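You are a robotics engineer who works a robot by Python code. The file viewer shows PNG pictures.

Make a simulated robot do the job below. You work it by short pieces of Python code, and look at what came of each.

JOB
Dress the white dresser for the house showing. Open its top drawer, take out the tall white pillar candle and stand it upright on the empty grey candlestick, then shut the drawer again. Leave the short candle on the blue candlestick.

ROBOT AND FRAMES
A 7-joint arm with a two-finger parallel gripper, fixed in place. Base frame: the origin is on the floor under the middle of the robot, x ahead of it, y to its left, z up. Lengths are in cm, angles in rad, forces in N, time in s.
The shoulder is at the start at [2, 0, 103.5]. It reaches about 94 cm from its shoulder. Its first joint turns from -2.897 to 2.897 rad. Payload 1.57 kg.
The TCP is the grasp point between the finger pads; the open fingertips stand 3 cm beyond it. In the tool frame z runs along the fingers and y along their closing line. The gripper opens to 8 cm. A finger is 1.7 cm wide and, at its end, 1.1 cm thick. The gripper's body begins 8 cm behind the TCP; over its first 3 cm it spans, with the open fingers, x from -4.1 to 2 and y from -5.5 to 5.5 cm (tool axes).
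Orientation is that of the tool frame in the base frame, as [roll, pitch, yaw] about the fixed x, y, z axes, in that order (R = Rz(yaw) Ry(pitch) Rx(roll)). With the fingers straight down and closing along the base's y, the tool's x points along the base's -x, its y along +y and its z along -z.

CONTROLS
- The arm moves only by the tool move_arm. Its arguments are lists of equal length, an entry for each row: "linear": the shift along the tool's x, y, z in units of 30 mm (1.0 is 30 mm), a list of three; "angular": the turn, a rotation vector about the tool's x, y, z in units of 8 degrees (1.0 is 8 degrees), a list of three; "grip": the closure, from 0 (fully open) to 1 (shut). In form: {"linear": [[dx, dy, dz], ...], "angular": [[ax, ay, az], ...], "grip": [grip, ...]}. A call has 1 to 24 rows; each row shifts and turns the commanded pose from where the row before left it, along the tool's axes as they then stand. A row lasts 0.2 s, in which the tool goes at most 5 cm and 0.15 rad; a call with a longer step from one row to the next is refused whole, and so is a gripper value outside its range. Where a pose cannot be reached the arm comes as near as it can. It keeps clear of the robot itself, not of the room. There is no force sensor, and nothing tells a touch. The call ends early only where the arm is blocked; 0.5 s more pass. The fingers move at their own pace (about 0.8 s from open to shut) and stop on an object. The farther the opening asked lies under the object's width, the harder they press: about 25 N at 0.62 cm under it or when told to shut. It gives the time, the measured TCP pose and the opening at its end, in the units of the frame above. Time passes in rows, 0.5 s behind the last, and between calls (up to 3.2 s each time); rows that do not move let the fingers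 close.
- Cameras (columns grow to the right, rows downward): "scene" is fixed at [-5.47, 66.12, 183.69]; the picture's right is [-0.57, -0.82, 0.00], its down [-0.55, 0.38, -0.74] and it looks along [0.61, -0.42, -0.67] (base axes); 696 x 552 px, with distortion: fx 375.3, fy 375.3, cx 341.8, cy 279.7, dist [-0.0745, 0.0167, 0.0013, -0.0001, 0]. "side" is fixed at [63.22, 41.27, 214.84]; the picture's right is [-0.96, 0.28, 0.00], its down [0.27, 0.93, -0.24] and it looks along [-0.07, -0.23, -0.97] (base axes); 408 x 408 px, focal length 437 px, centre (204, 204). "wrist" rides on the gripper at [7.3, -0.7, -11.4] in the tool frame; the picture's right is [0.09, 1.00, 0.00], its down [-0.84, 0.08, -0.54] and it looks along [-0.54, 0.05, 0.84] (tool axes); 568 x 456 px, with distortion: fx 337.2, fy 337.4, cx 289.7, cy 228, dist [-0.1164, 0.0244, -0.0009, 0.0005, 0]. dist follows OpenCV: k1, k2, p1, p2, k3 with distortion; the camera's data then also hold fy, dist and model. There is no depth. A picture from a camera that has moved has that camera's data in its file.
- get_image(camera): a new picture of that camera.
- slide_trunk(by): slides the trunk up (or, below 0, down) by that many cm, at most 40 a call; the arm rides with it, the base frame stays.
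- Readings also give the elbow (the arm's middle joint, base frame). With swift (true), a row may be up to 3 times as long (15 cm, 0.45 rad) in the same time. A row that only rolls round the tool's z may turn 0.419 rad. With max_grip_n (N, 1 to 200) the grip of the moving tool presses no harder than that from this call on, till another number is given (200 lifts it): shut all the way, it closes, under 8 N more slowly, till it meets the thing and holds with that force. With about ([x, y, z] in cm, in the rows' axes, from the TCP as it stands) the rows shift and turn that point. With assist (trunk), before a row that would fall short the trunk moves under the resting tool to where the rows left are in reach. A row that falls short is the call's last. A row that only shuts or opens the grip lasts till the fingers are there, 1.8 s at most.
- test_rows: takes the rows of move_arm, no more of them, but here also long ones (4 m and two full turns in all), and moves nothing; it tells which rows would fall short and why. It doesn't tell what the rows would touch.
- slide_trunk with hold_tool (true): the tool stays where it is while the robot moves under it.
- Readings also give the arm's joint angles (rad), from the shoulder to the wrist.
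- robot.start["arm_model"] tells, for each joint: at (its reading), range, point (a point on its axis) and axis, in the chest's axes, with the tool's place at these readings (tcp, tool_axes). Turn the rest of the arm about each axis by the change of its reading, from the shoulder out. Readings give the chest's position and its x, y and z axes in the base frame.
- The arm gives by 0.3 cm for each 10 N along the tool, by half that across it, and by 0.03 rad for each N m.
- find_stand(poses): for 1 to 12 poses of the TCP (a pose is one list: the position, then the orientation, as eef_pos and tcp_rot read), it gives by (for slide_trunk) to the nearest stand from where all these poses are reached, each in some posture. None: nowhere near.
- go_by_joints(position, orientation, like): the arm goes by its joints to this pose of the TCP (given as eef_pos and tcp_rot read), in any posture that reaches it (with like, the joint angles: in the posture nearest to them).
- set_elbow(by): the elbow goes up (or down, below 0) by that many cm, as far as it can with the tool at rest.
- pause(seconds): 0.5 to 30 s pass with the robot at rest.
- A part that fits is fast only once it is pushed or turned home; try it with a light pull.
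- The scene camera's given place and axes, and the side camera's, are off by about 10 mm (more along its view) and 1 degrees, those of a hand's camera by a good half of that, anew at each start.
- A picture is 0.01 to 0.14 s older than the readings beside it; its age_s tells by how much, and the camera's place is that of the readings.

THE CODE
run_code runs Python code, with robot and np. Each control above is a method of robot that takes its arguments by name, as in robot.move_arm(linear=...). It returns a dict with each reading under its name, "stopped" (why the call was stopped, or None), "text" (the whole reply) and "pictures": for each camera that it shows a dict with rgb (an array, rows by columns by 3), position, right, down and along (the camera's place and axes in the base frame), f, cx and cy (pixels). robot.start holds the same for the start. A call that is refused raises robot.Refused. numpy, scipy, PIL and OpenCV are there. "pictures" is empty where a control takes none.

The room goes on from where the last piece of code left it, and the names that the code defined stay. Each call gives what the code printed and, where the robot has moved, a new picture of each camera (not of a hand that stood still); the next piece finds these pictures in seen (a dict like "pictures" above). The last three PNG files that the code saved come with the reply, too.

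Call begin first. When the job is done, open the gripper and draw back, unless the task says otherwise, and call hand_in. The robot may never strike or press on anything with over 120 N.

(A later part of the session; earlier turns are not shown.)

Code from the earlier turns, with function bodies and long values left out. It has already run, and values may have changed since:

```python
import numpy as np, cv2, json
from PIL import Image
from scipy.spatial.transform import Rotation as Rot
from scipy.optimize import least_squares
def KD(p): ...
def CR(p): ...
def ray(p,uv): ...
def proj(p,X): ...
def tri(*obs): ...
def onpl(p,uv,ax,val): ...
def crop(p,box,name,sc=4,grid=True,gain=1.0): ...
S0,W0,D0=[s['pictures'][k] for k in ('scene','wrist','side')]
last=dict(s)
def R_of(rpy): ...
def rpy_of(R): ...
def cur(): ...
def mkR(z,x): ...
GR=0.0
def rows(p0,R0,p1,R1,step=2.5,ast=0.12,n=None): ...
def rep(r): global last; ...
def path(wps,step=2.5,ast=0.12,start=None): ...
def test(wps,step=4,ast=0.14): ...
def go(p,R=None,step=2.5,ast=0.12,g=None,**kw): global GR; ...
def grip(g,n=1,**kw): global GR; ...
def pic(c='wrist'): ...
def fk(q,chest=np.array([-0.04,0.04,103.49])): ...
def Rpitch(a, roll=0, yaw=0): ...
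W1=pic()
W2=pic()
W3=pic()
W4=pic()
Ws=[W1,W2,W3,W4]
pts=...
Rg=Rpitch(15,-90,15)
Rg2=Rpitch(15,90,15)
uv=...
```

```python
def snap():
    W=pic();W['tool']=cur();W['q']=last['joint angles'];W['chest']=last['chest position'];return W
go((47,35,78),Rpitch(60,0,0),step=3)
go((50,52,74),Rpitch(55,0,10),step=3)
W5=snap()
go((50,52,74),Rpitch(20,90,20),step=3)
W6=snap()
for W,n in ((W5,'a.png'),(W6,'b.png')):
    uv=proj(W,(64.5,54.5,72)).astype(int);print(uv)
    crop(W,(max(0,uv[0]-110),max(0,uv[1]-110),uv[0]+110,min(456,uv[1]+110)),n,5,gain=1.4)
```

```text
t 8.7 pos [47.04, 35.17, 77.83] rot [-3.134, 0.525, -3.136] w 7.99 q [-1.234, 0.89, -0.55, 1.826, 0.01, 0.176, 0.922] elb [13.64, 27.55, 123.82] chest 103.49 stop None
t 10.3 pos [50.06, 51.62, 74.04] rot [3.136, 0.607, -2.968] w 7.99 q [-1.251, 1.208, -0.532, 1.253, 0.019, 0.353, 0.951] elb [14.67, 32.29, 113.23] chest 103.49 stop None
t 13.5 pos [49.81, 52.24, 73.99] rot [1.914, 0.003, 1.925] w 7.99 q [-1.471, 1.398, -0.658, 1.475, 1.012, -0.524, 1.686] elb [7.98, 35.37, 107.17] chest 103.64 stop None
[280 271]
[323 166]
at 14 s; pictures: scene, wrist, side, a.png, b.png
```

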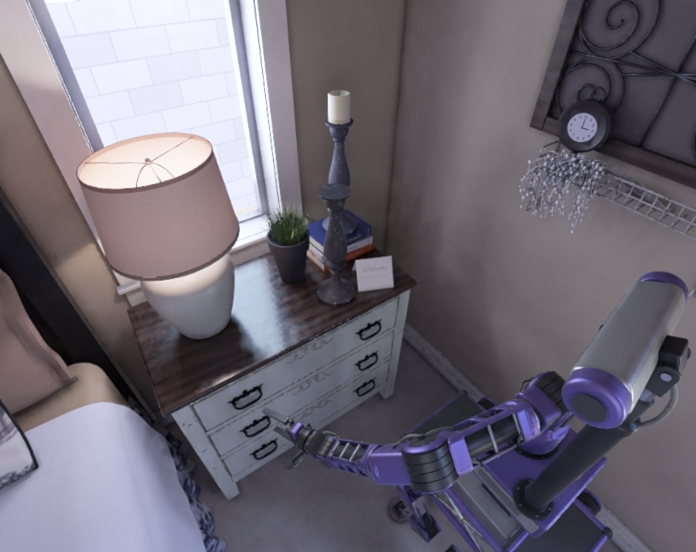

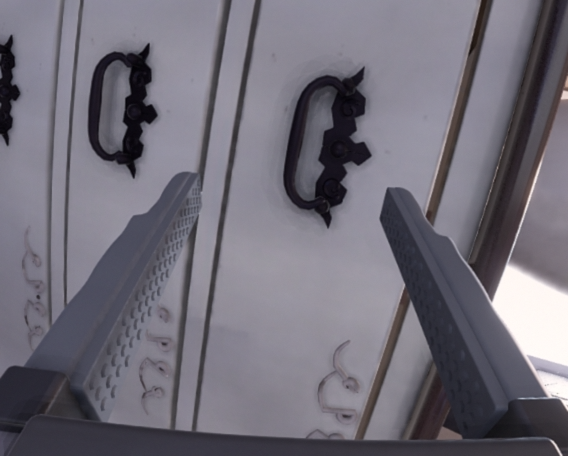

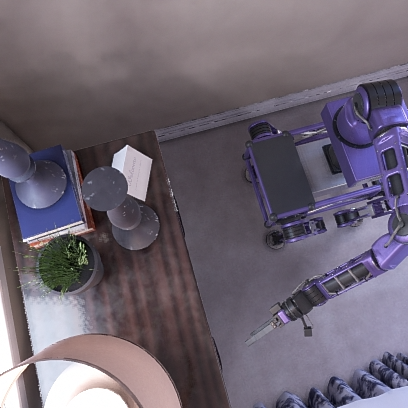

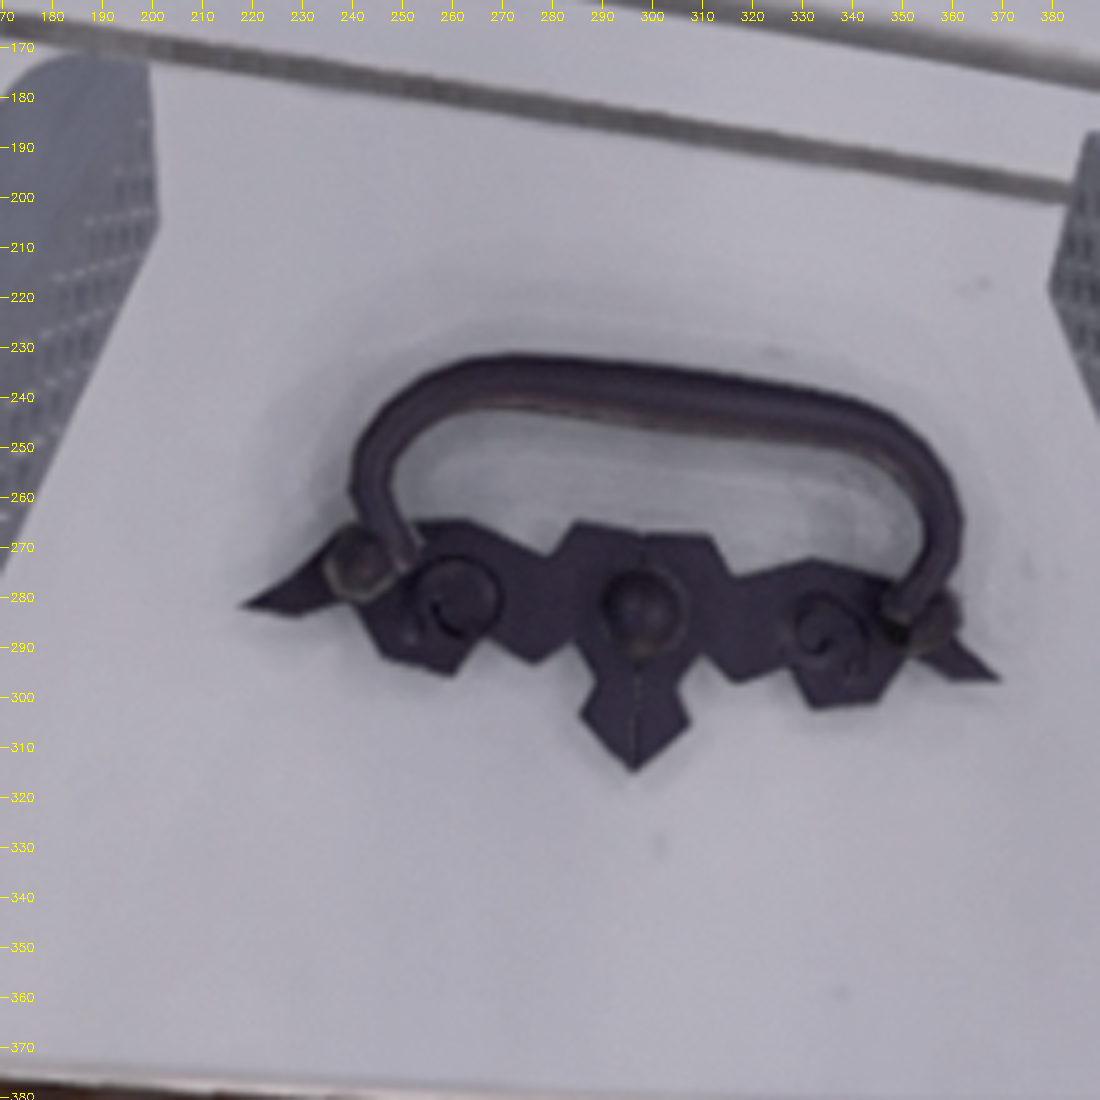

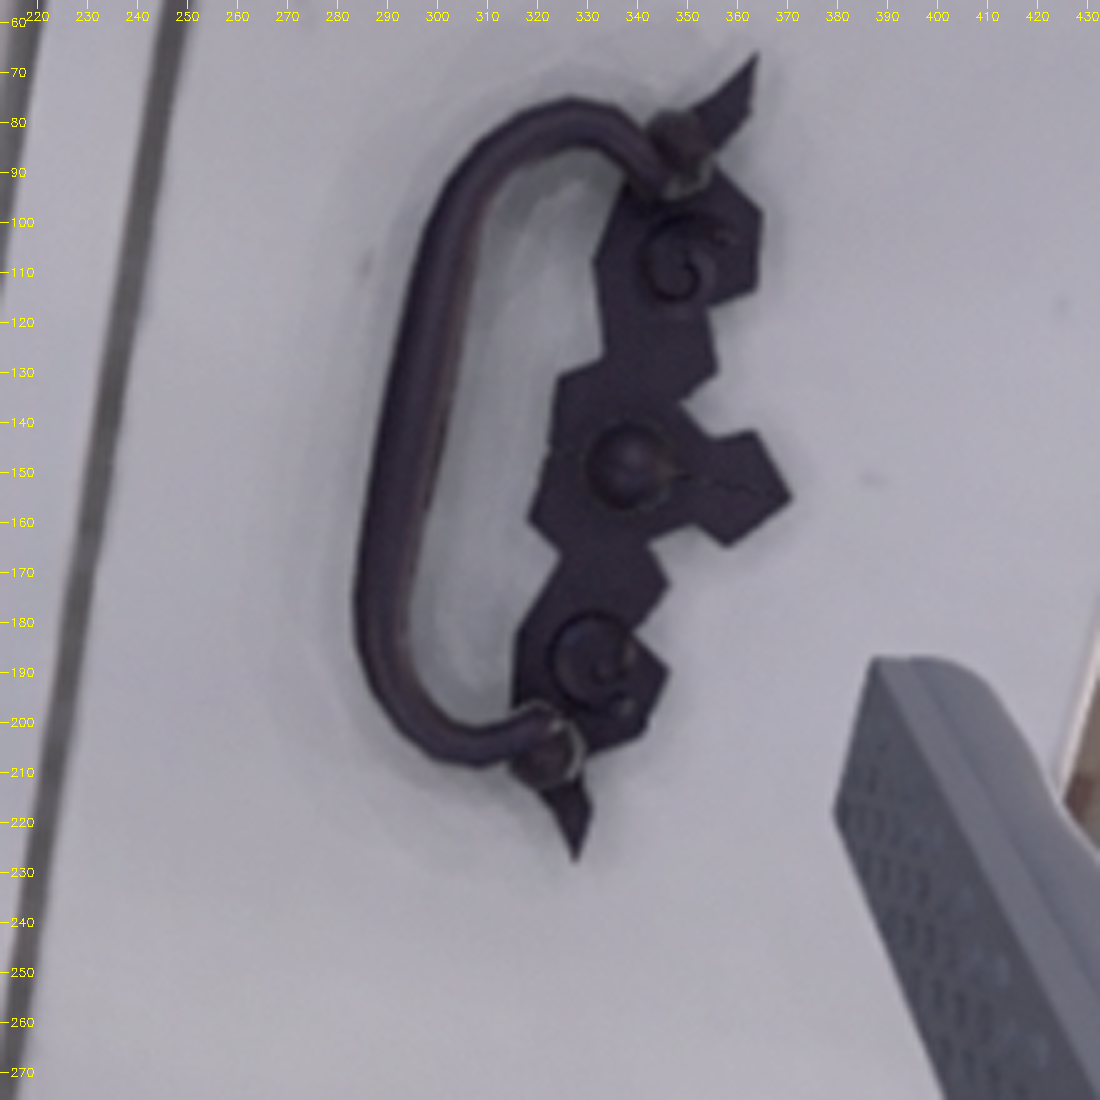

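```python
go((50,52,74),Rpitch(20,0,15),ast=0.14)
go((50,52,73),Rg,ast=0.14)
W7=snap()
go((57,53,71.5),Rg)
W8=snap()
for W,n in ((W7,'a.png'),(W8,'b.png')):
    uv=proj(W,(64.5,54.5,72)).astype(int);print(uv)
    crop(W,(max(0,uv[0]-110),max(0,uv[1]-110),uv[0]+110,min(456,uv[1]+110)),n,5,gain=1.4)
```

```text
t 16.2 pos [50.14, 52.04, 73.98] rot [-3.138, 1.216, -2.883] w 7.99 q [-1.754, 1.772, -1.234, 1.436, 1.098, -0.002, 0.637] elb [-0.86, 35.08, 94.83] chest 102.98 stop None
t 19.0 pos [49.87, 51.97, 72.98] rot [-1.835, 0.001, -1.308] w 7.99 q [-1.798, 1.943, -1.349, 1.412, 0.403, 0.033, -0.049] elb [-2.35, 32.96, 89.1] chest 102.98 stop None
t 20.0 pos [57.03, 52.97, 71.65] rot [-1.829, -0.005, -1.309] w 7.99 q [-1.566, 2.004, -1.477, 1.14, 0.407, 0.096, -0.017] elb [5.81, 32.55, 87.53] chest 102.98 stop None
[253 103]
[249 148]
at 20 s; pictures: scene, wrist, side, a.png, b.png
```

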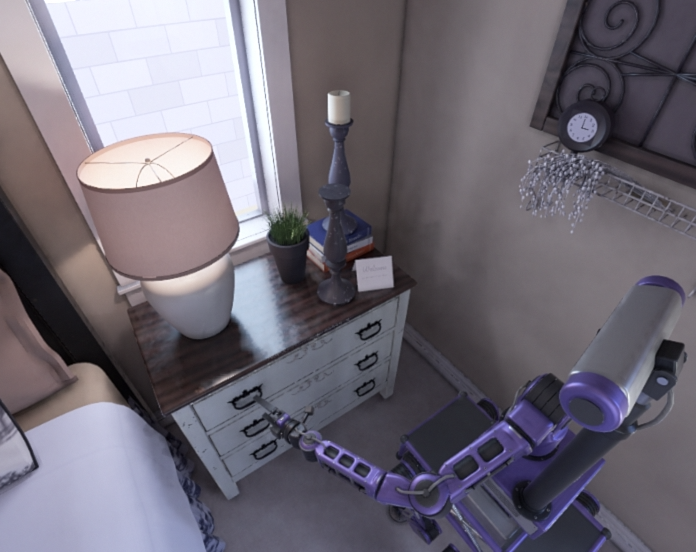

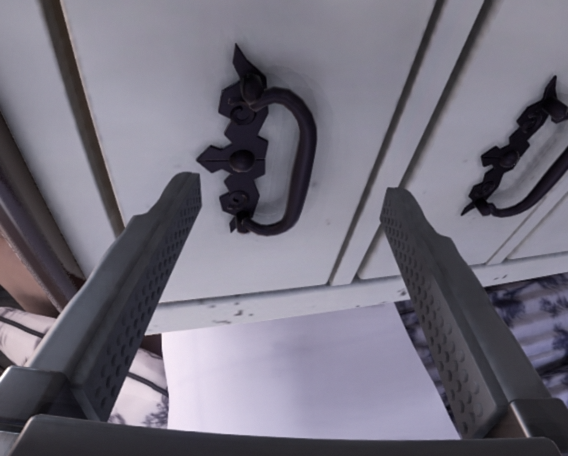

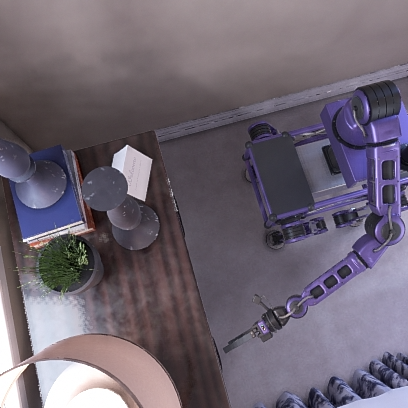

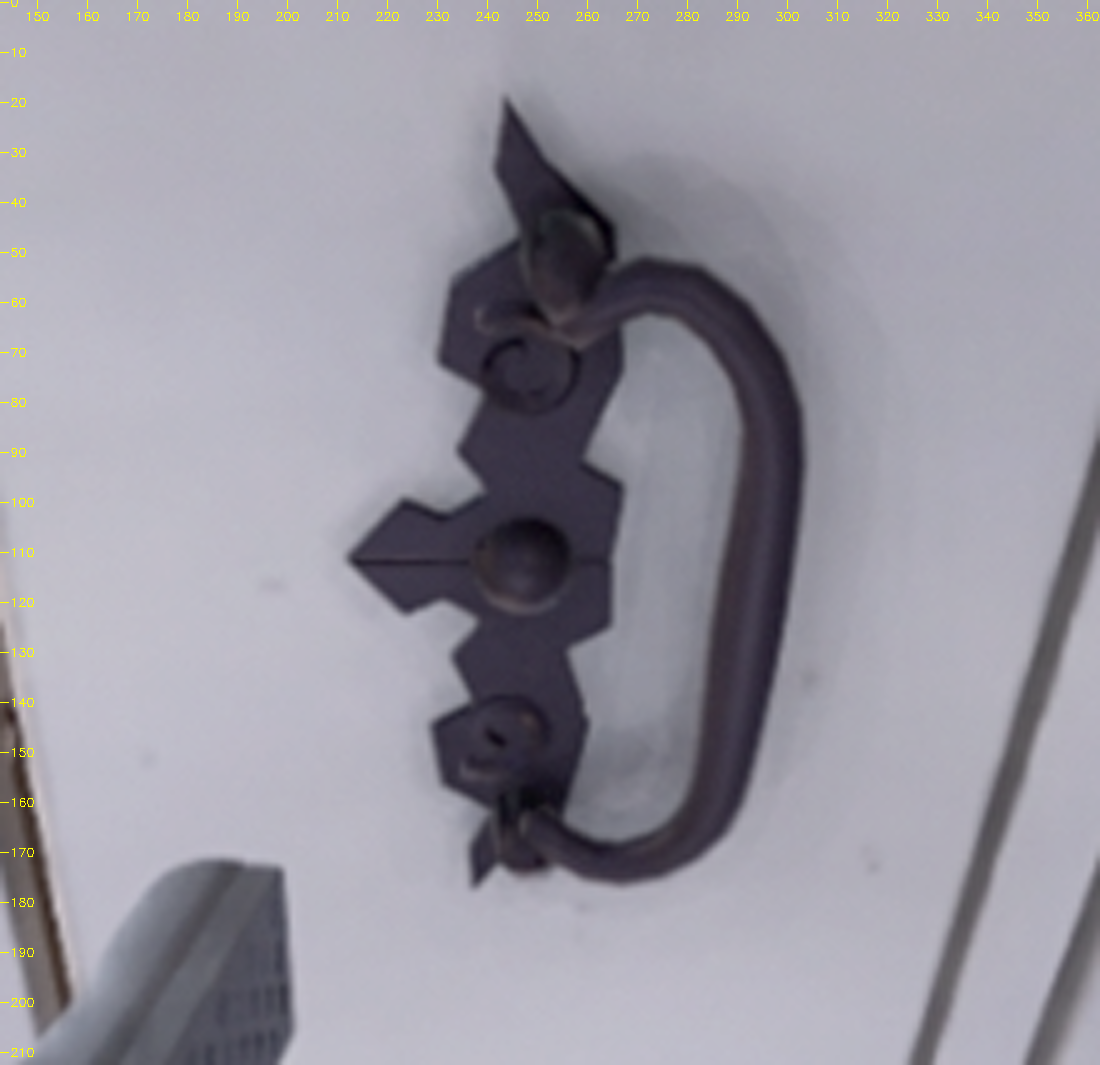

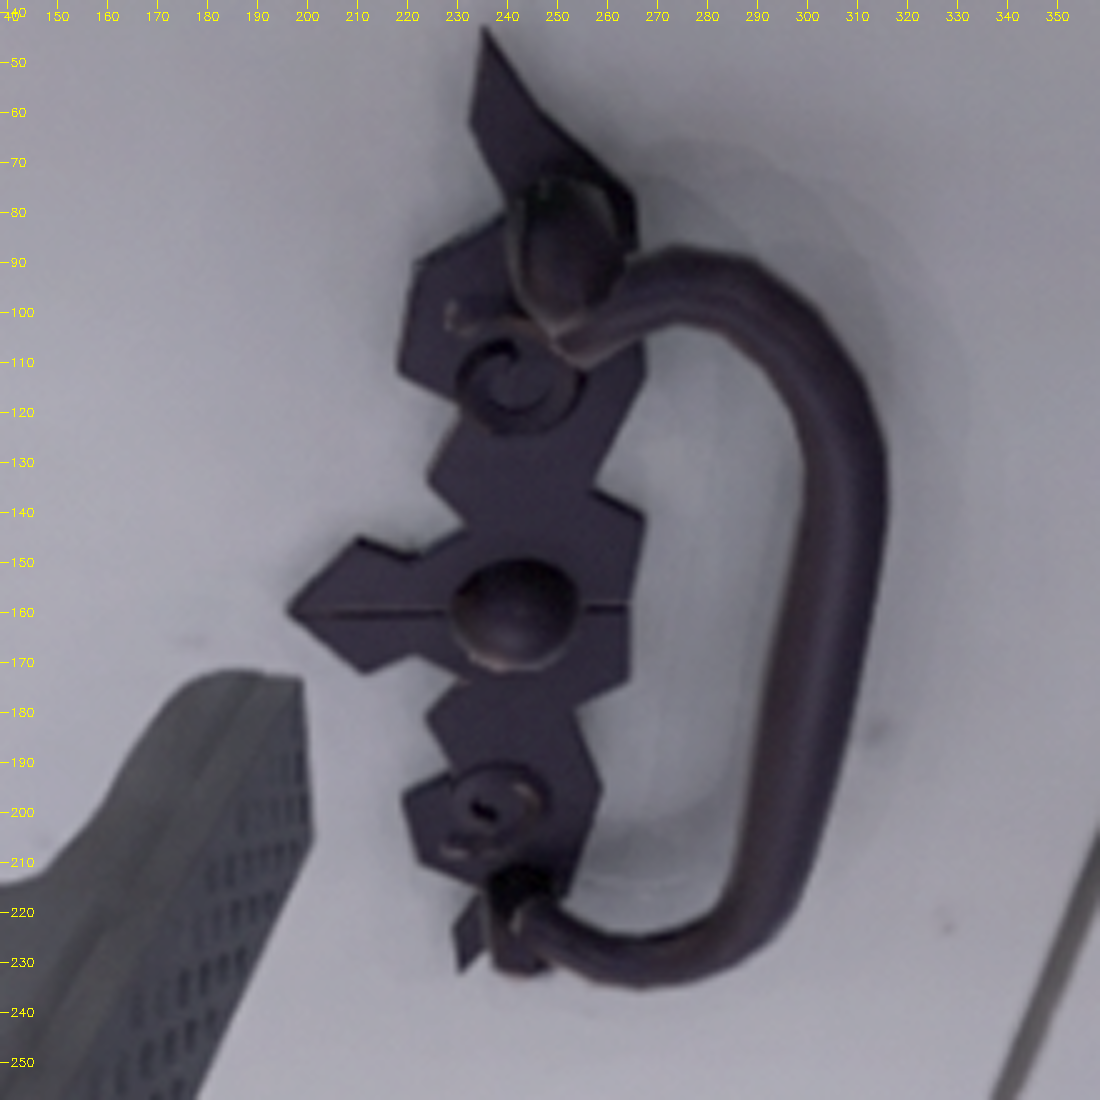

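```python
views={'1':W1,'2':W2,'3':W3,'4':W4,'5':W5,'6':W6,'7':W7,'8':W8}
obs={}
for k in ('tipR','tipL','tipTop'): obs['R'+k]=dict(zip('1234',pts[k]))
obs['Rspot']={'3':(346.3,299.8),'4':(292.5,297.5)}
obs['LtipR']={'5':(217.5,282),'6':(327.7,228),'7':(243.7,18.5),'8':(235.3,42.5)}
obs['LtipL']={'5':(370,296.7),'6':(364.2,65.7),'7':(237,177.3),'8':(230.3,232.5)}
obs['LtipTop']={'5':(296.3,315.3),'6':(371.3,155),'7':(211.7,111.7),'8':(195.5,159.5)}
obs['Lspot1']={'5':(301.5,329.7),'6':(386.7,151.3),'7':(197,116.5),'8':(176.5,165.7)}
obs['Lspot2']={'5':(338,359.3),'6':(425,116.3),'7':(172.3,151.5)}
obs['Lspot3']={'5':(364.5,218),'6':(285.5,108.5),'7':(304.5,135.3),'8':(314,184)}
# nominal mount
Ms=[]
for W in (W5,W6,W7,W8):
    p,R=W['tool'];Ms.append((R.T@(W['position']-p),R.T@CR(W).T))
mt=np.mean([m[0] for m in Ms],0);mR=Rot.from_matrix([m[1] for m in Ms]).mean().as_matrix();print(mt,mR)
def adj(W,dt,dr,vt=np.zeros(3),vr=np.zeros(3)):
    C=CR(W).T;V=dict(W)
    V['position']=np.array(W['position'])+C@dt+vt
    C2=Rot.from_rotvec(vr).as_matrix()@C@Rot.from_rotvec(dr).as_matrix()
    V['right'],V['down'],V['along']=C2.T
    return V
Wtool=dict(W8);Wtool['position']=mt;Wtool['right'],Wtool['down'],Wtool['along']=mR.T
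fing=[((1,-1),(199,173)),((-1,-1),(201,205.5)),((1,1),(387.5,187)),((-1,1),(379.5,219))]
print([proj(Wtool,(a*.85,b*4,3)) for (a,b),_ in fing])
def bundle(views,obs,usef=True):
    names=list(obs);vn=list(views)
    X0=np.array([tri(*[(views[v],uv) for v,uv in obs[n].items()])[0] for n in names])
    def res(x):
        dt,dr=x[:3],x[3:6];fw,fz,fy=x[6:9];vv=x[9:9+6*len(vn)].reshape(-1,6);X=x[9+6*len(vn):].reshape(-1,3)
        V={v:adj(views[v],dt,dr,vv[i,:3],vv[i,3:]) for i,v in enumerate(vn)}
        r=[dt/0.5,dr/0.01,(vv[:,:3]/0.08).ravel(),(vv[:,3:]/0.002).ravel(),[(fw-.8)/.15,(fz-3)/.1,(fy-4)/.05]]
        for n,Xi in zip(names,X):
            for v,uv in obs[n].items(): r.append((proj(V[v],Xi)-uv)/0.5)
        if usef:
            T=adj(Wtool,dt,dr)
            for (a,b),uv in fing: r.append((proj(T,(a*fw,b*fy,fz))-uv)/1.0)
        return np.concatenate(r)
    x0=np.concatenate([np.zeros(6),[.8,3,4],np.zeros(6*len(vn)),X0.ravel()])
    o=least_squares(res,x0,loss='soft_l1');x=o.x
    cov=np.linalg.inv(o.jac.T@o.jac)
    print('cost',o.cost,'dt',x[:3],'dr deg',np.rad2deg(x[3:6]),'sd',np.sqrt(np.diag(cov))[:3],np.rad2deg(np.sqrt(np.diag(cov))[3:6]),'finger',x[6:9])
    vv=x[9:9+6*len(vn)].reshape(-1,6)
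    X=dict(zip(names,x[9+6*len(vn):].reshape(-1,3)))
    return x[:3],x[3:6],{v:adj(views[v],x[:3],x[3:6],vv[i,:3],vv[i,3:]) for i,v in enumerate(vn)},X
for uf in (False,True):
    DT,DR,V,X=bundle(views,obs,uf)
    for k,v in X.items():print(k,v)
print('bar R',tri(*[(V[v],uv) for v,uv in zip('1234',pts['bar'])]))
print('post R',tri(*[(V[v],uv) for v,uv in zip('1234',pts['postR'])]))
print('bar L',tri((V['5'],(303,240)),(V['6'],(293.5,141)),(V['7'],(294,121)),(V['8'],(303,173))))
print('post L',tri((V['5'],(241,273)),(V['6'],(321,205)),(V['7'],(256,57)),(V['8'],(253,95))))
```

```text
[  7.33  -0.64 -11.44] [[ 0.09 -0.84 -0.54]
 [ 1.    0.08  0.05]
 [ 0.   -0.54  0.84]]
[array([204.98, 170.3 ]), array([206.36, 202.45]), array([374.86, 184.5 ]), array([367.35, 215.2 ])]
cost 109.6531248763758 dt [ 0.08 -0.23  0.9 ] dr deg [-0.28 -0.83  0.35] sd [0.12 0.17 0.3 ] [0.24 0.25 0.43] finger [0.8 3.  4. ]
RtipR [65.44 -1.82 73.01]
RtipL [65.41 11.22 73.01]
RtipTop [65.44  4.71 75.08]
Rspot [65.59 10.43 68.47]
LtipR [65.69 49.32 72.91]
LtipL [65.45 62.5  72.92]
LtipTop [65.54 55.94 75.02]
Lspot1 [65.7  56.46 76.13]
Lspot2 [65.68 59.62 78.28]
Lspot3 [65.68 58.33 67.2 ]
cost 111.59704571316809 dt [ 0.05 -0.32  1.28] dr deg [-0.33 -0.79  0.3 ] sd [0.06 0.09 0.23] [0.21 0.2  0.25] finger [0.81 2.94 4.06]
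RtipR [65.54 -1.79 72.75]
RtipL [65.49 11.19 72.75]
RtipTop [65.53  4.71 74.81]
Rspot [65.68 10.41 68.23]
LtipR [65.58 49.41 72.86]
LtipL [65.41 62.4  72.85]
LtipTop [65.49 55.94 74.92]
Lspot1 [65.65 56.45 76.01]
Lspot2 [65.62 59.56 78.13]
Lspot3 [65.63 58.28 67.23]
bar R (array([63.47,  4.57, 68.94]), array([0.09, 0.08, 0.08, 0.11]))
post R (array([64.25,  0.06, 72.13]), array([0.09, 0.01, 0.1 , 0.08]))
bar L (array([63.82, 55.78, 69.  ]), array([0.07, 0.01, 0.01, 0.06]))
post L (array([64.25, 51.27, 72.15]), array([0.21, 0.11, 0.05, 0.07]))
at 20 s; pictures: none, as the robot has not moved
```

```python
for v in views:
    A=adj(views[v],DT,DR)
    print(v,'dpos',V[v]['position']-A['position'],'drot',np.rad2deg(Rot.from_matrix(CR(V[v]).T@CR(A)).as_rotvec()),'res',[np.round(np.linalg.norm(proj(V[v],X[n])-obs[n][v]),1) for n in obs if v in obs[n]])
for W in (W5,W6,W7,W8):
    p,R,_=fk(W['q'],np.array([0,0,W['chest'][2]]));print(p-W['tool'][0],np.rad2deg(Rot.from_matrix(R@W['tool'][1].T).as_rotvec()),W['chest'])
r=robot.set_elbow(by=18);rep(r)
```

```text
1 dpos [-0.01 -0.01 -0.01] drot [-0.02  0.04 -0.01] res [np.float64(0.2), np.float64(0.2), np.float64(0.2)]
2 dpos [0.02 0.05 0.02] drot [ 0.02 -0.03  0.05] res [np.float64(0.2), np.float64(0.1), np.float64(0.2)]
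3 dpos [ 0.03 -0.07  0.03] drot [ 0.02 -0.03 -0.06] res [np.float64(0.1), np.float64(0.3), np.float64(0.2), np.float64(0.1)]
4 dpos [-0.03  0.02 -0.04] drot [0.01 0.04 0.01] res [np.float64(0.1), np.float64(0.3), np.float64(0.2), np.float64(0.1)]
5 dpos [0.03 0.05 0.  ] drot [-0.03 -0.03  0.03] res [np.float64(0.1), np.float64(0.2), np.float64(0.3), np.float64(0.2), np.float64(0.2), np.float64(41.5)]
6 dpos [-0.01 -0.    0.01] drot [-0.01 -0.01 -0.  ] res [np.float64(0.2), np.float64(0.3), np.float64(0.1), np.float64(0.2), np.float64(0.0), np.float64(0.2)]
7 dpos [-0.01 -0.02 -0.02] drot [ 0.04  0.04 -0.01] res [np.float64(0.1), np.float64(0.2), np.float64(0.5), np.float64(0.1), np.float64(0.2), np.float64(0.4)]
8 dpos [-0.02 -0.02  0.01] drot [-0.   -0.   -0.01] res [np.float64(0.1), np.float64(0.4), np.float64(0.2), np.float64(0.2), np.float64(0.3)]
[0.03 0.06 0.07] [-0.04 -0.07 -0.08] [-0.04, 0.04, 103.49]
[-0.01 -0.02 -0.23] [ 0.01  0.01 -0.08] [-0.01, -0.05, 103.64]
[ 0.04 -0.04  0.01] [-0.06  0.01  0.07] [-0.01, -0.06, 102.98]
[-0.02  0.02  0.09] [ 0.24  0.06 -0.16] [-0.01, -0.06, 102.98]
t 22.8 pos [57.03, 52.92, 71.66] rot [-1.829, -0.003, -1.309] w 7.99 q [-1.353, 1.59, -0.747, 1.134, -1.751, 0.49, 1.396] elb [12.32, 34.62, 99.6] chest 103.18 stop None
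at 23 s; pictures: scene, wrist, side
```

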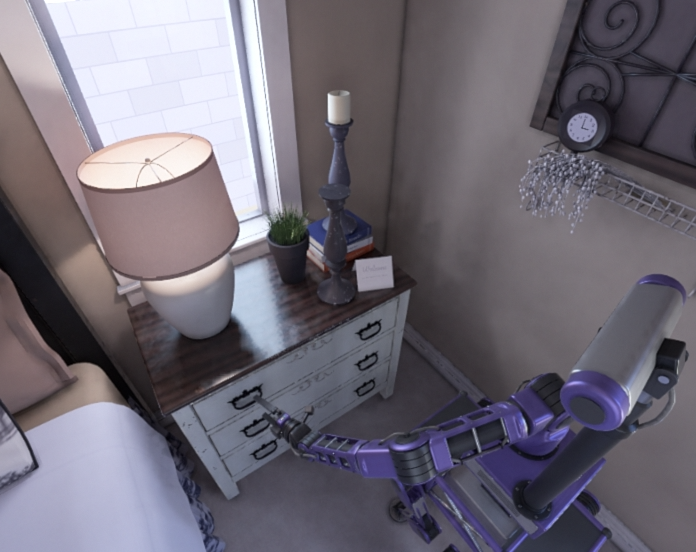

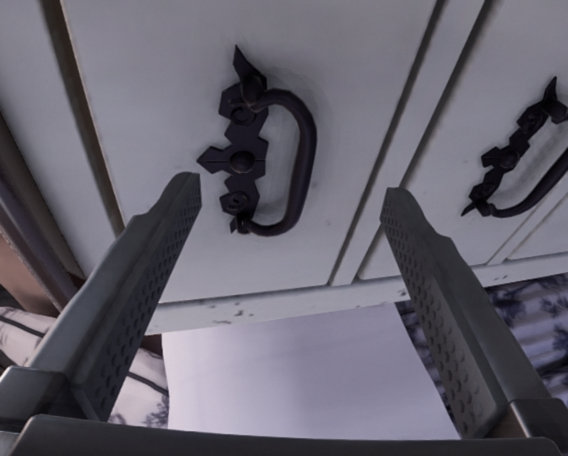

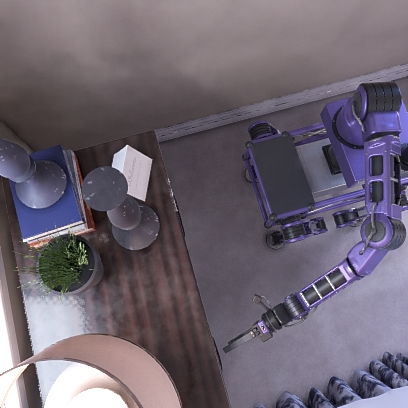

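```python
del obs['Lspot3']['5']
DT,DR,V,X=bundle(views,obs,True)
for k,v in X.items():print(k,v)
print('bar R',tri(*[(V[v],uv) for v,uv in zip('1234',pts['bar'])]))
def cal(W): return adj(W,DT,DR)
T=cal(Wtool)
grip(0.7)
Wa=snap()
grip(1.0)
Wb=snap()
crop(Wa,(190,110,390,310),'a.png',5,gain=1.4)
crop(Wb,(190,110,390,310),'b.png',5,gain=1.4)
for w in (1.2,0):
    print([proj(T,(a*.81,b*(w+.06),2.94)) for (a,b),_ in fing])
```

```text
cost 8.316944457942435 dt [ 0.04 -0.32  1.33] dr deg [-0.31 -0.75  0.26] sd [0.06 0.09 0.22] [0.21 0.19 0.25] finger [0.8  2.95 4.05]
RtipR [65.56 -1.76 72.71]
RtipL [65.49 11.21 72.71]
RtipTop [65.54  4.73 74.77]
Rspot [65.68 10.42 68.2 ]
LtipR [65.55 49.42 72.86]
LtipL [65.4  62.39 72.83]
LtipTop [65.47 55.94 74.9 ]
Lspot1 [65.63 56.45 75.99]
Lspot2 [65.59 59.55 78.1 ]
Lspot3 [65.6  58.24 67.26]
bar R (array([63.47,  4.59, 68.91]), array([0.09, 0.08, 0.08, 0.12]))
t 23.6 pos [56.99, 52.97, 71.67] rot [-1.829, -0.003, -1.309] w 2.37 q [-1.354, 1.592, -0.749, 1.134, -1.749, 0.489, 1.396] elb [11.92, 34.55, 99.88] chest 103.18 stop None
t 24.2 pos [56.99, 52.96, 71.66] rot [-1.829, -0.003, -1.309] w 0.0 q [-1.354, 1.592, -0.749, 1.134, -1.749, 0.489, 1.396] elb [11.92, 34.55, 99.88] chest 103.18 stop None
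[array([264.49, 177.35]), array([263.04, 210.32]), array([323.56, 181.9 ]), array([318.8 , 214.42])]
[array([292.71, 179.48]), array([289.67, 212.27]), array([295.53, 179.7 ]), array([292.33, 212.46])]
at 24 s; pictures: scene, wrist, side, a.png, b.png
```

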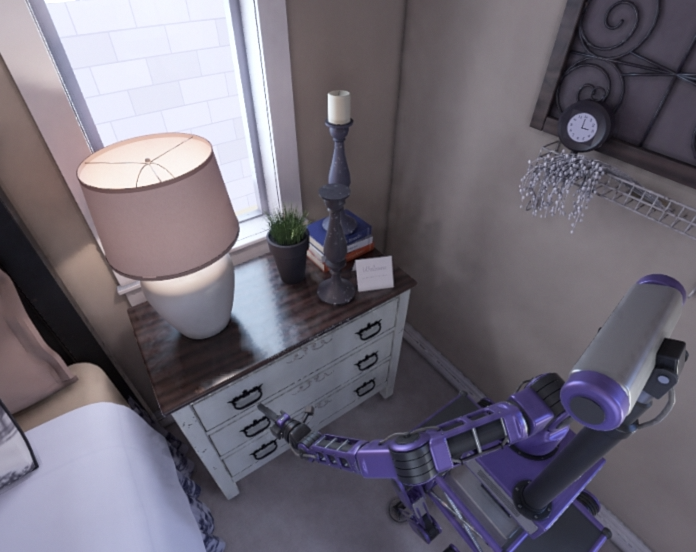

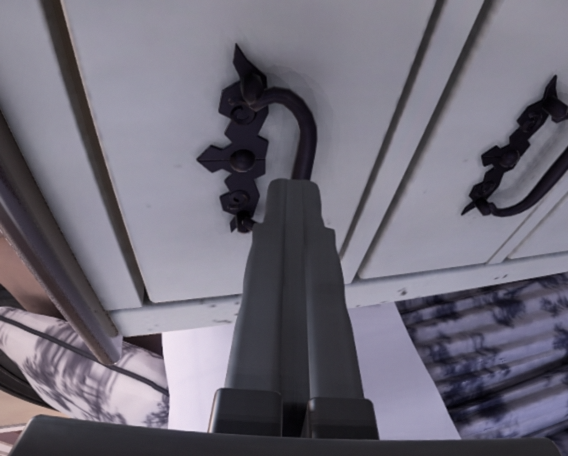

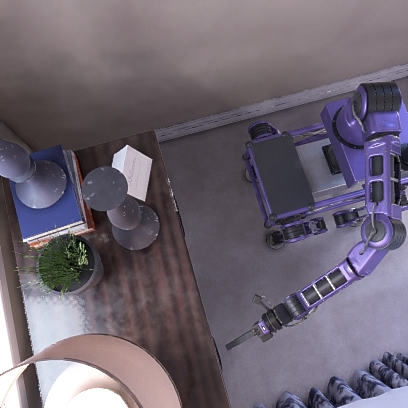

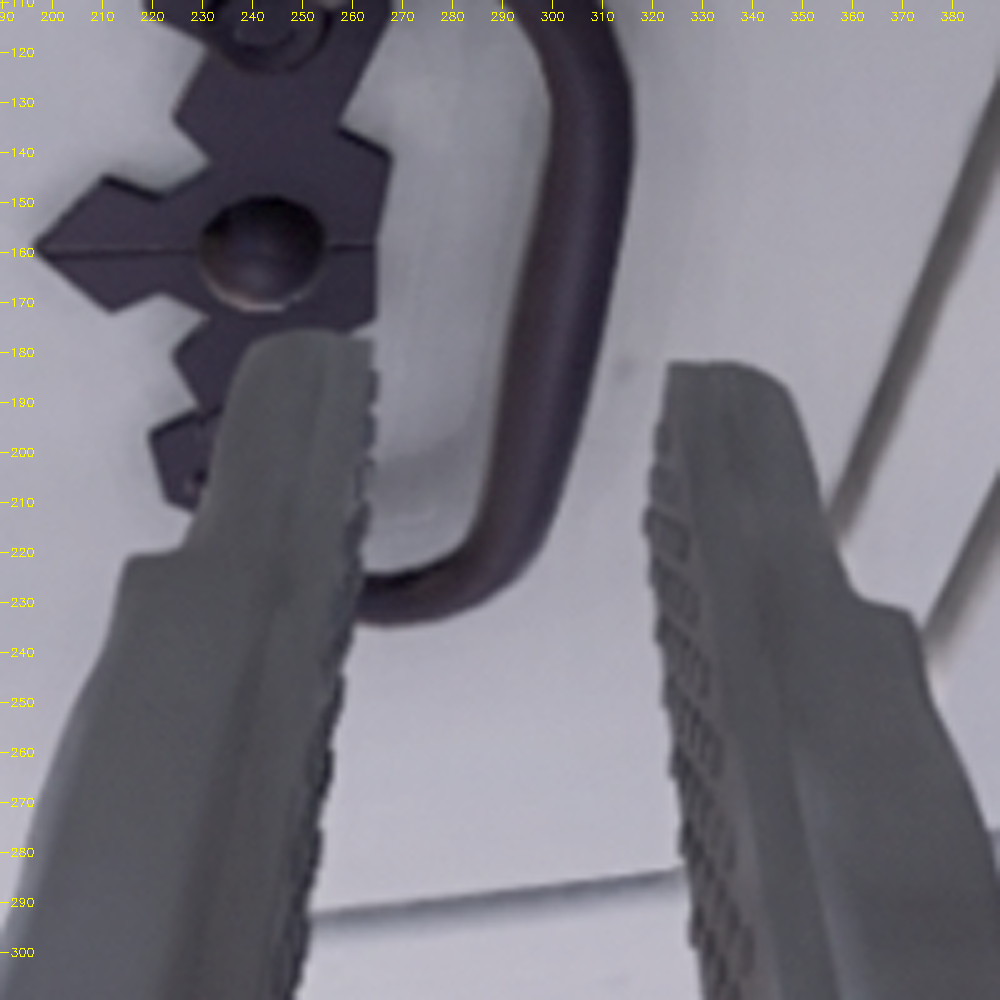

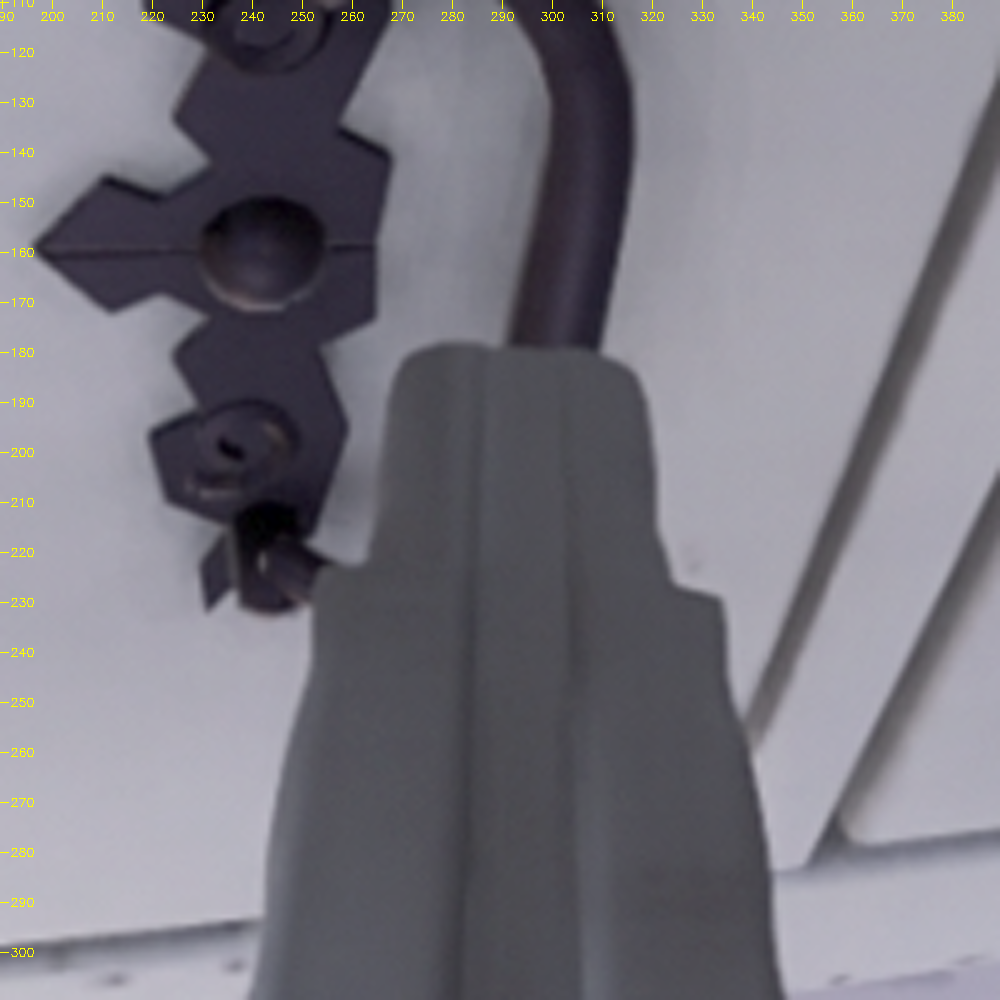

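```python
grip(0.71)
BAR=np.array([63.45,55.9,69.0])
PG=BAR-1.7*Rg[:,2]
test([(PG-2.5*Rg[:,2],Rg),(PG,Rg),(PG+[-3,0,3],Rg),(PG+[-30,0,3],Rg)])
go(PG-2.5*Rg[:,2],Rg,step=1.5)
W9=snap()
def mark(W,P,name,box,sc=5,gain=1.5):
    crop(W,box,name,sc,gain=gain);a=np.array(Image.open(name))
    for uv in np.atleast_2d(proj(cal(W) if 'tool' in W else W,P)):
        cv2.circle(a,(int((uv[0]-box[0]+.5)*sc),int((uv[1]-box[1]+.5)*sc)),3,(255,0,0),-1)
    Image.fromarray(a).save(name)
mark(W9,[BAR+[0,d,0] for d in (-2.5,0,2.5)]+[X[k] for k in ('LtipR','LtipL','LtipTop')],'a.png',(170,30,390,260))
```

```text
t 24.8 pos [57.0, 52.96, 71.67] rot [-1.829, -0.003, -1.309] w 2.3 q [-1.354, 1.592, -0.749, 1.134, -1.749, 0.489, 1.396] elb [11.92, 34.55, 99.88] chest 103.18 stop None
5 rows: every row is in reach
t 25.8 pos [59.45, 54.91, 70.05] rot [-1.834, 0.005, -1.315] w 2.3 q [-1.23, 1.66, -0.684, 0.885, -1.6, 0.506, 1.147] elb [16.28, 32.91, 97.07] chest 103.18 stop None
at 26 s; pictures: scene, wrist, side, a.png
```

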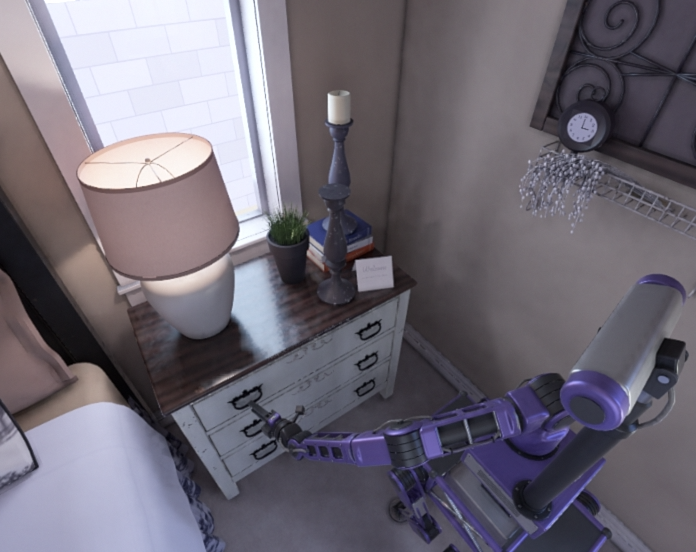

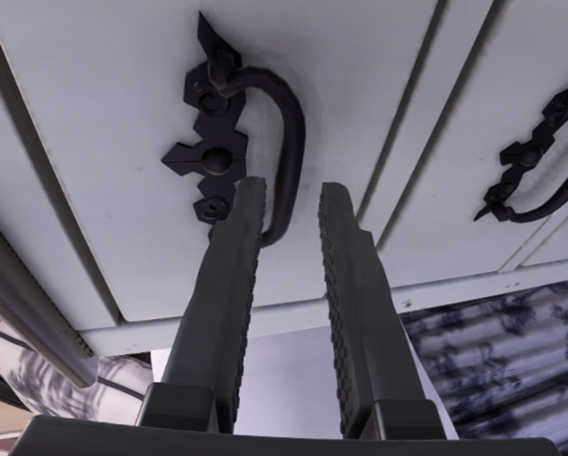

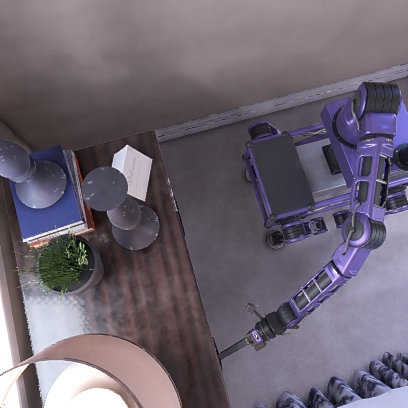

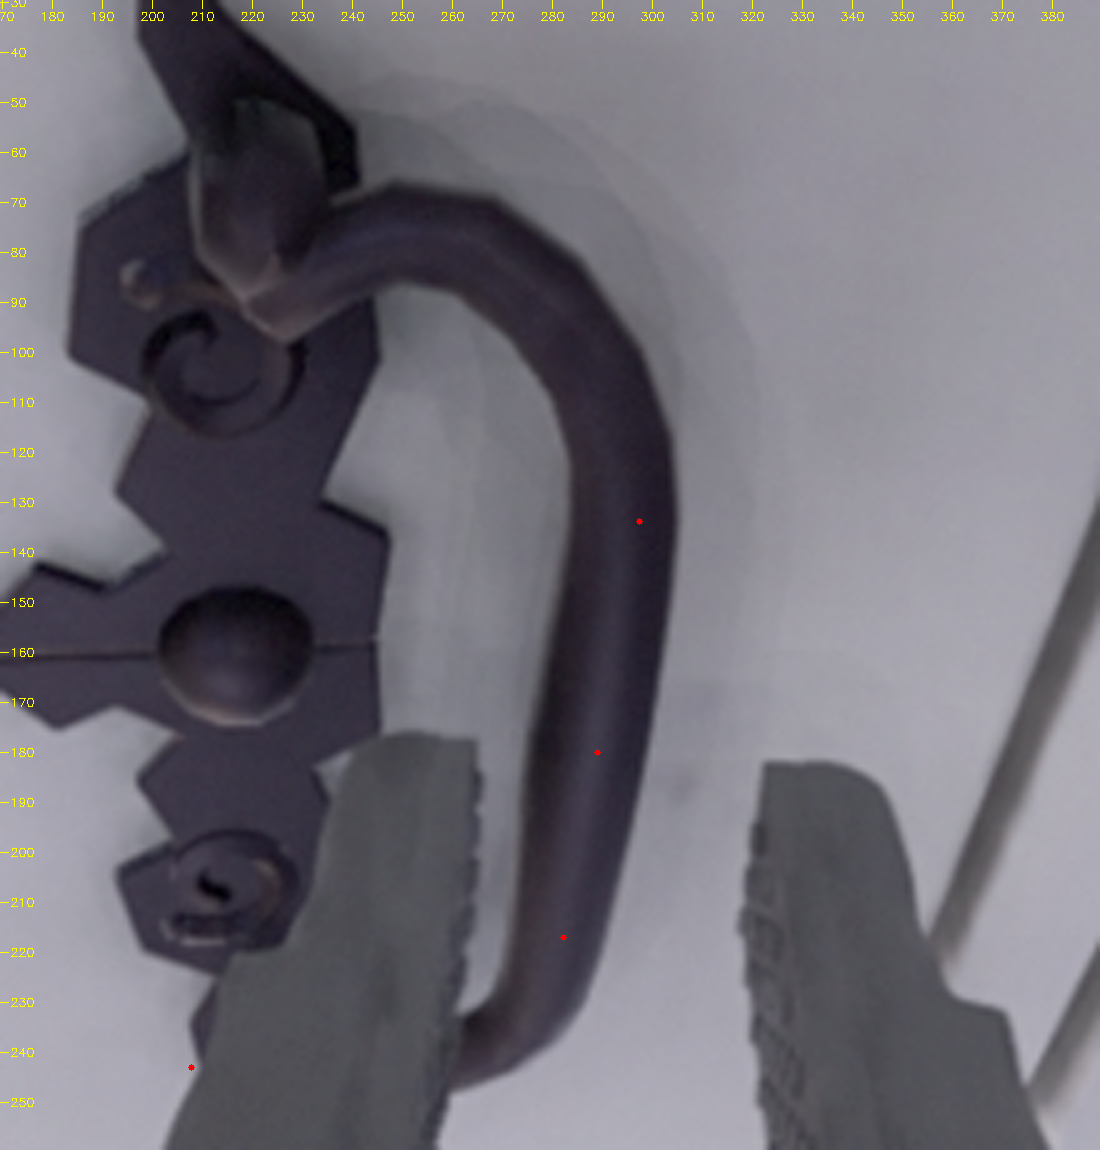

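```python
go(PG+[0,0,0.05],Rg,step=0.7)
W10=snap()
grip(1.0)
W11=snap()
crop(W10,(150,50,390,300),'a.png',4,gain=1.5)
crop(W11,(150,50,390,300),'b.png',4,gain=1.5)
```

```text
t 27.0 pos [62.0, 55.37, 69.59] rot [-1.831, 0.003, -1.303] w 2.3 q [-1.133, 1.712, -0.651, 0.71, -1.548, 0.504, 1.007] elb [18.91, 30.88, 95.2] chest 103.18 stop None
t 27.5 pos [62.04, 55.48, 69.57] rot [-1.823, 0.007, -1.307] w 1.21 q [-1.133, 1.717, -0.653, 0.703, -1.546, 0.515, 1.009] elb [19.0, 30.8, 95.08] chest 103.19 stop None
at 28 s; pictures: scene, wrist, side, a.png, b.png
```

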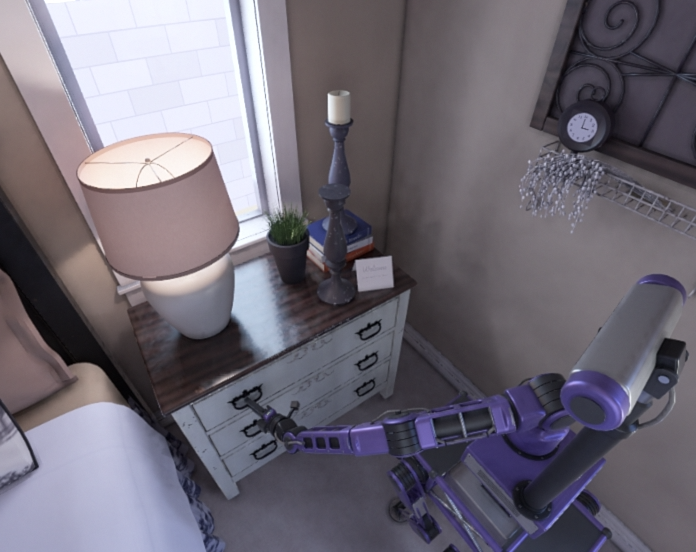

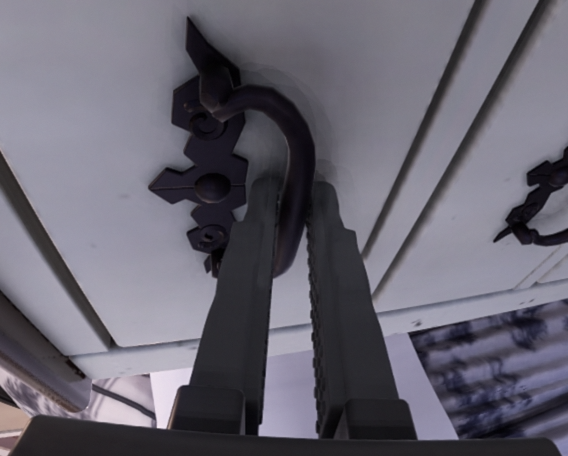

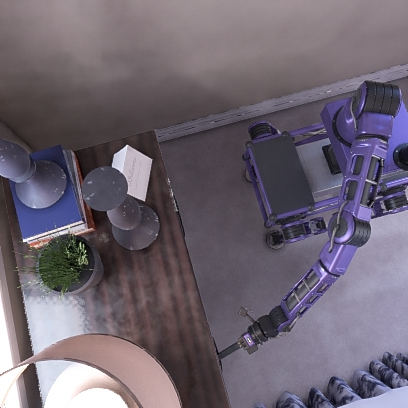

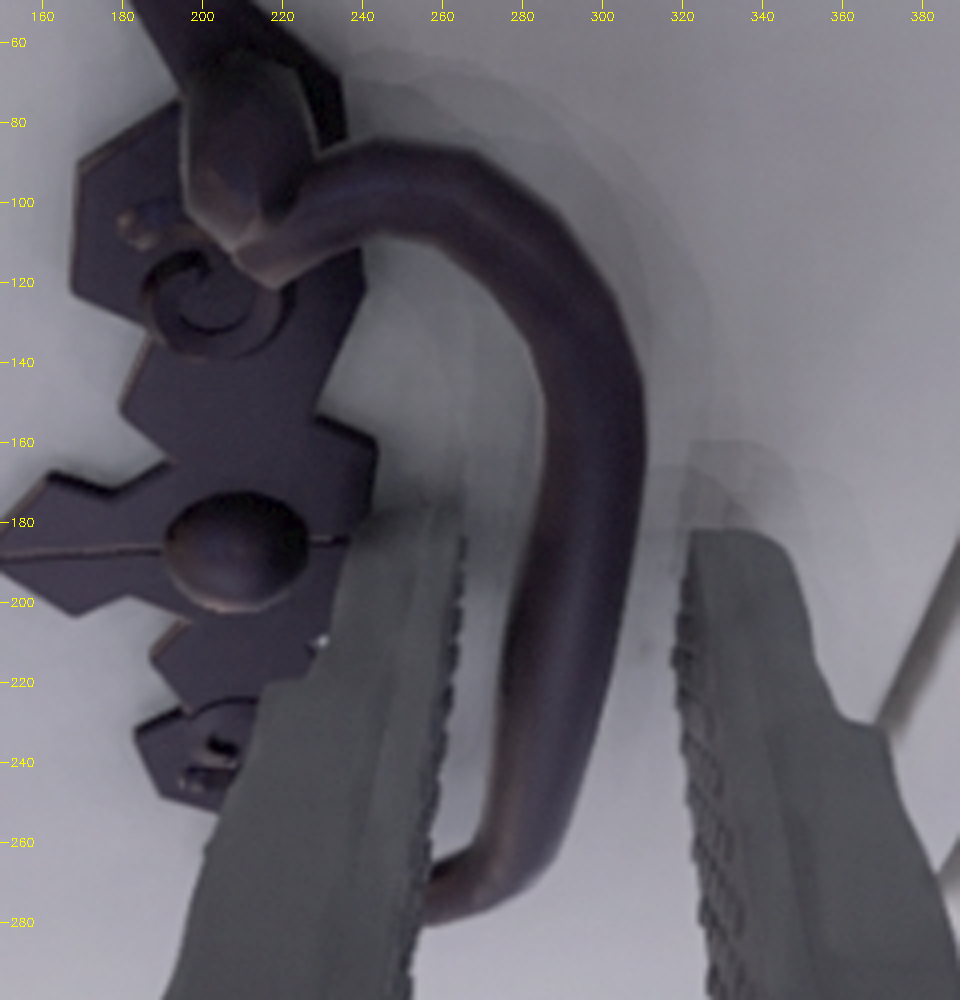

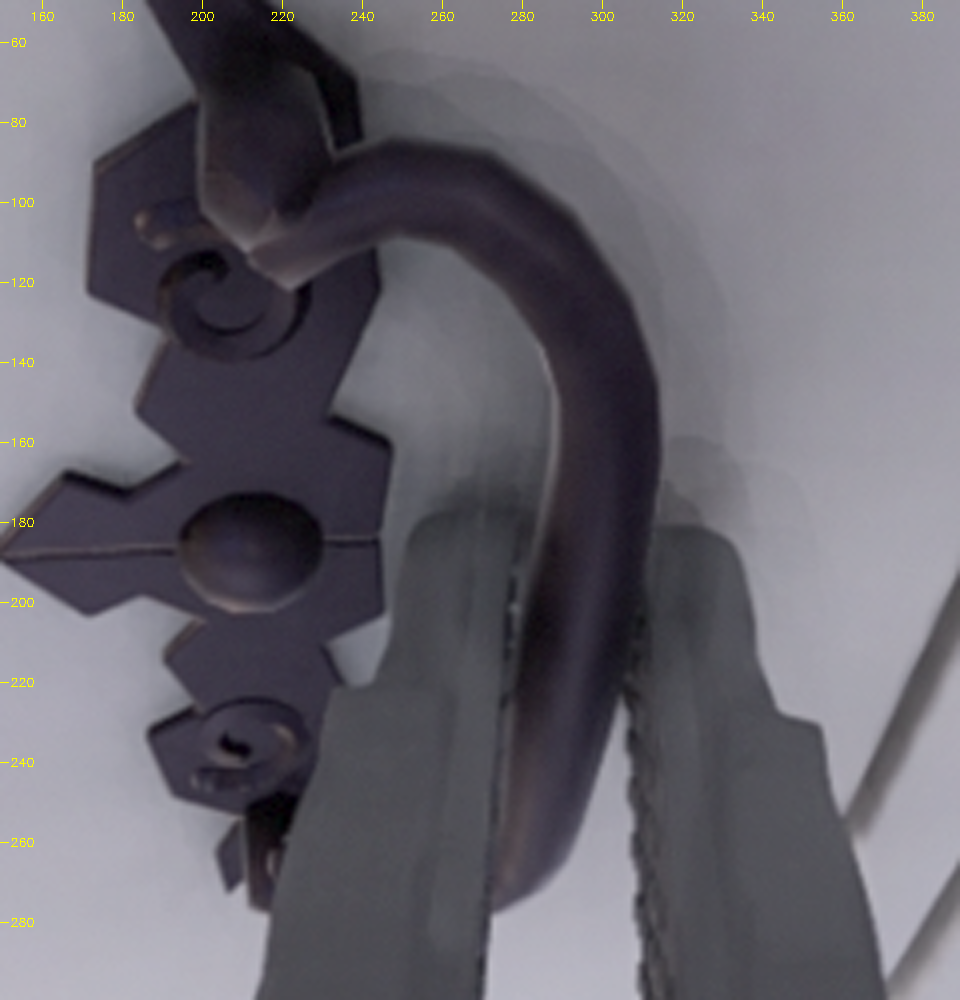

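```python
def rel(d,R,step=1.0,**kw):
    d=np.array(d,float);n=int(max(1,np.ceil(np.linalg.norm(d)/step)))
    L=[(R.T@d/n/3).tolist()]*n
    for i in range(0,n,24):
        l=L[i:i+24]
        r=robot.move_arm(linear=l,angular=[[0,0,0]]*len(l),grip=[GR]*len(l),**kw);rep(r)
        if r['stopped']: print(r['text']);break
    return r
rel((-1,0,0.1),Rg,step=0.25)
W12=snap()
mark(W12,[X[k] for k in ('LtipR','LtipL','LtipTop')],'a.png',(130,0,390,300),4)
```

```text
t 28.9 pos [61.15, 55.46, 69.57] rot [-1.827, 0.011, -1.315] w 1.16 q [-1.168, 1.7, -0.66, 0.761, -1.555, 0.52, 1.054] elb [18.03, 31.43, 95.54] chest 103.18 stop None
at 29 s; pictures: scene, wrist, side, a.png
```

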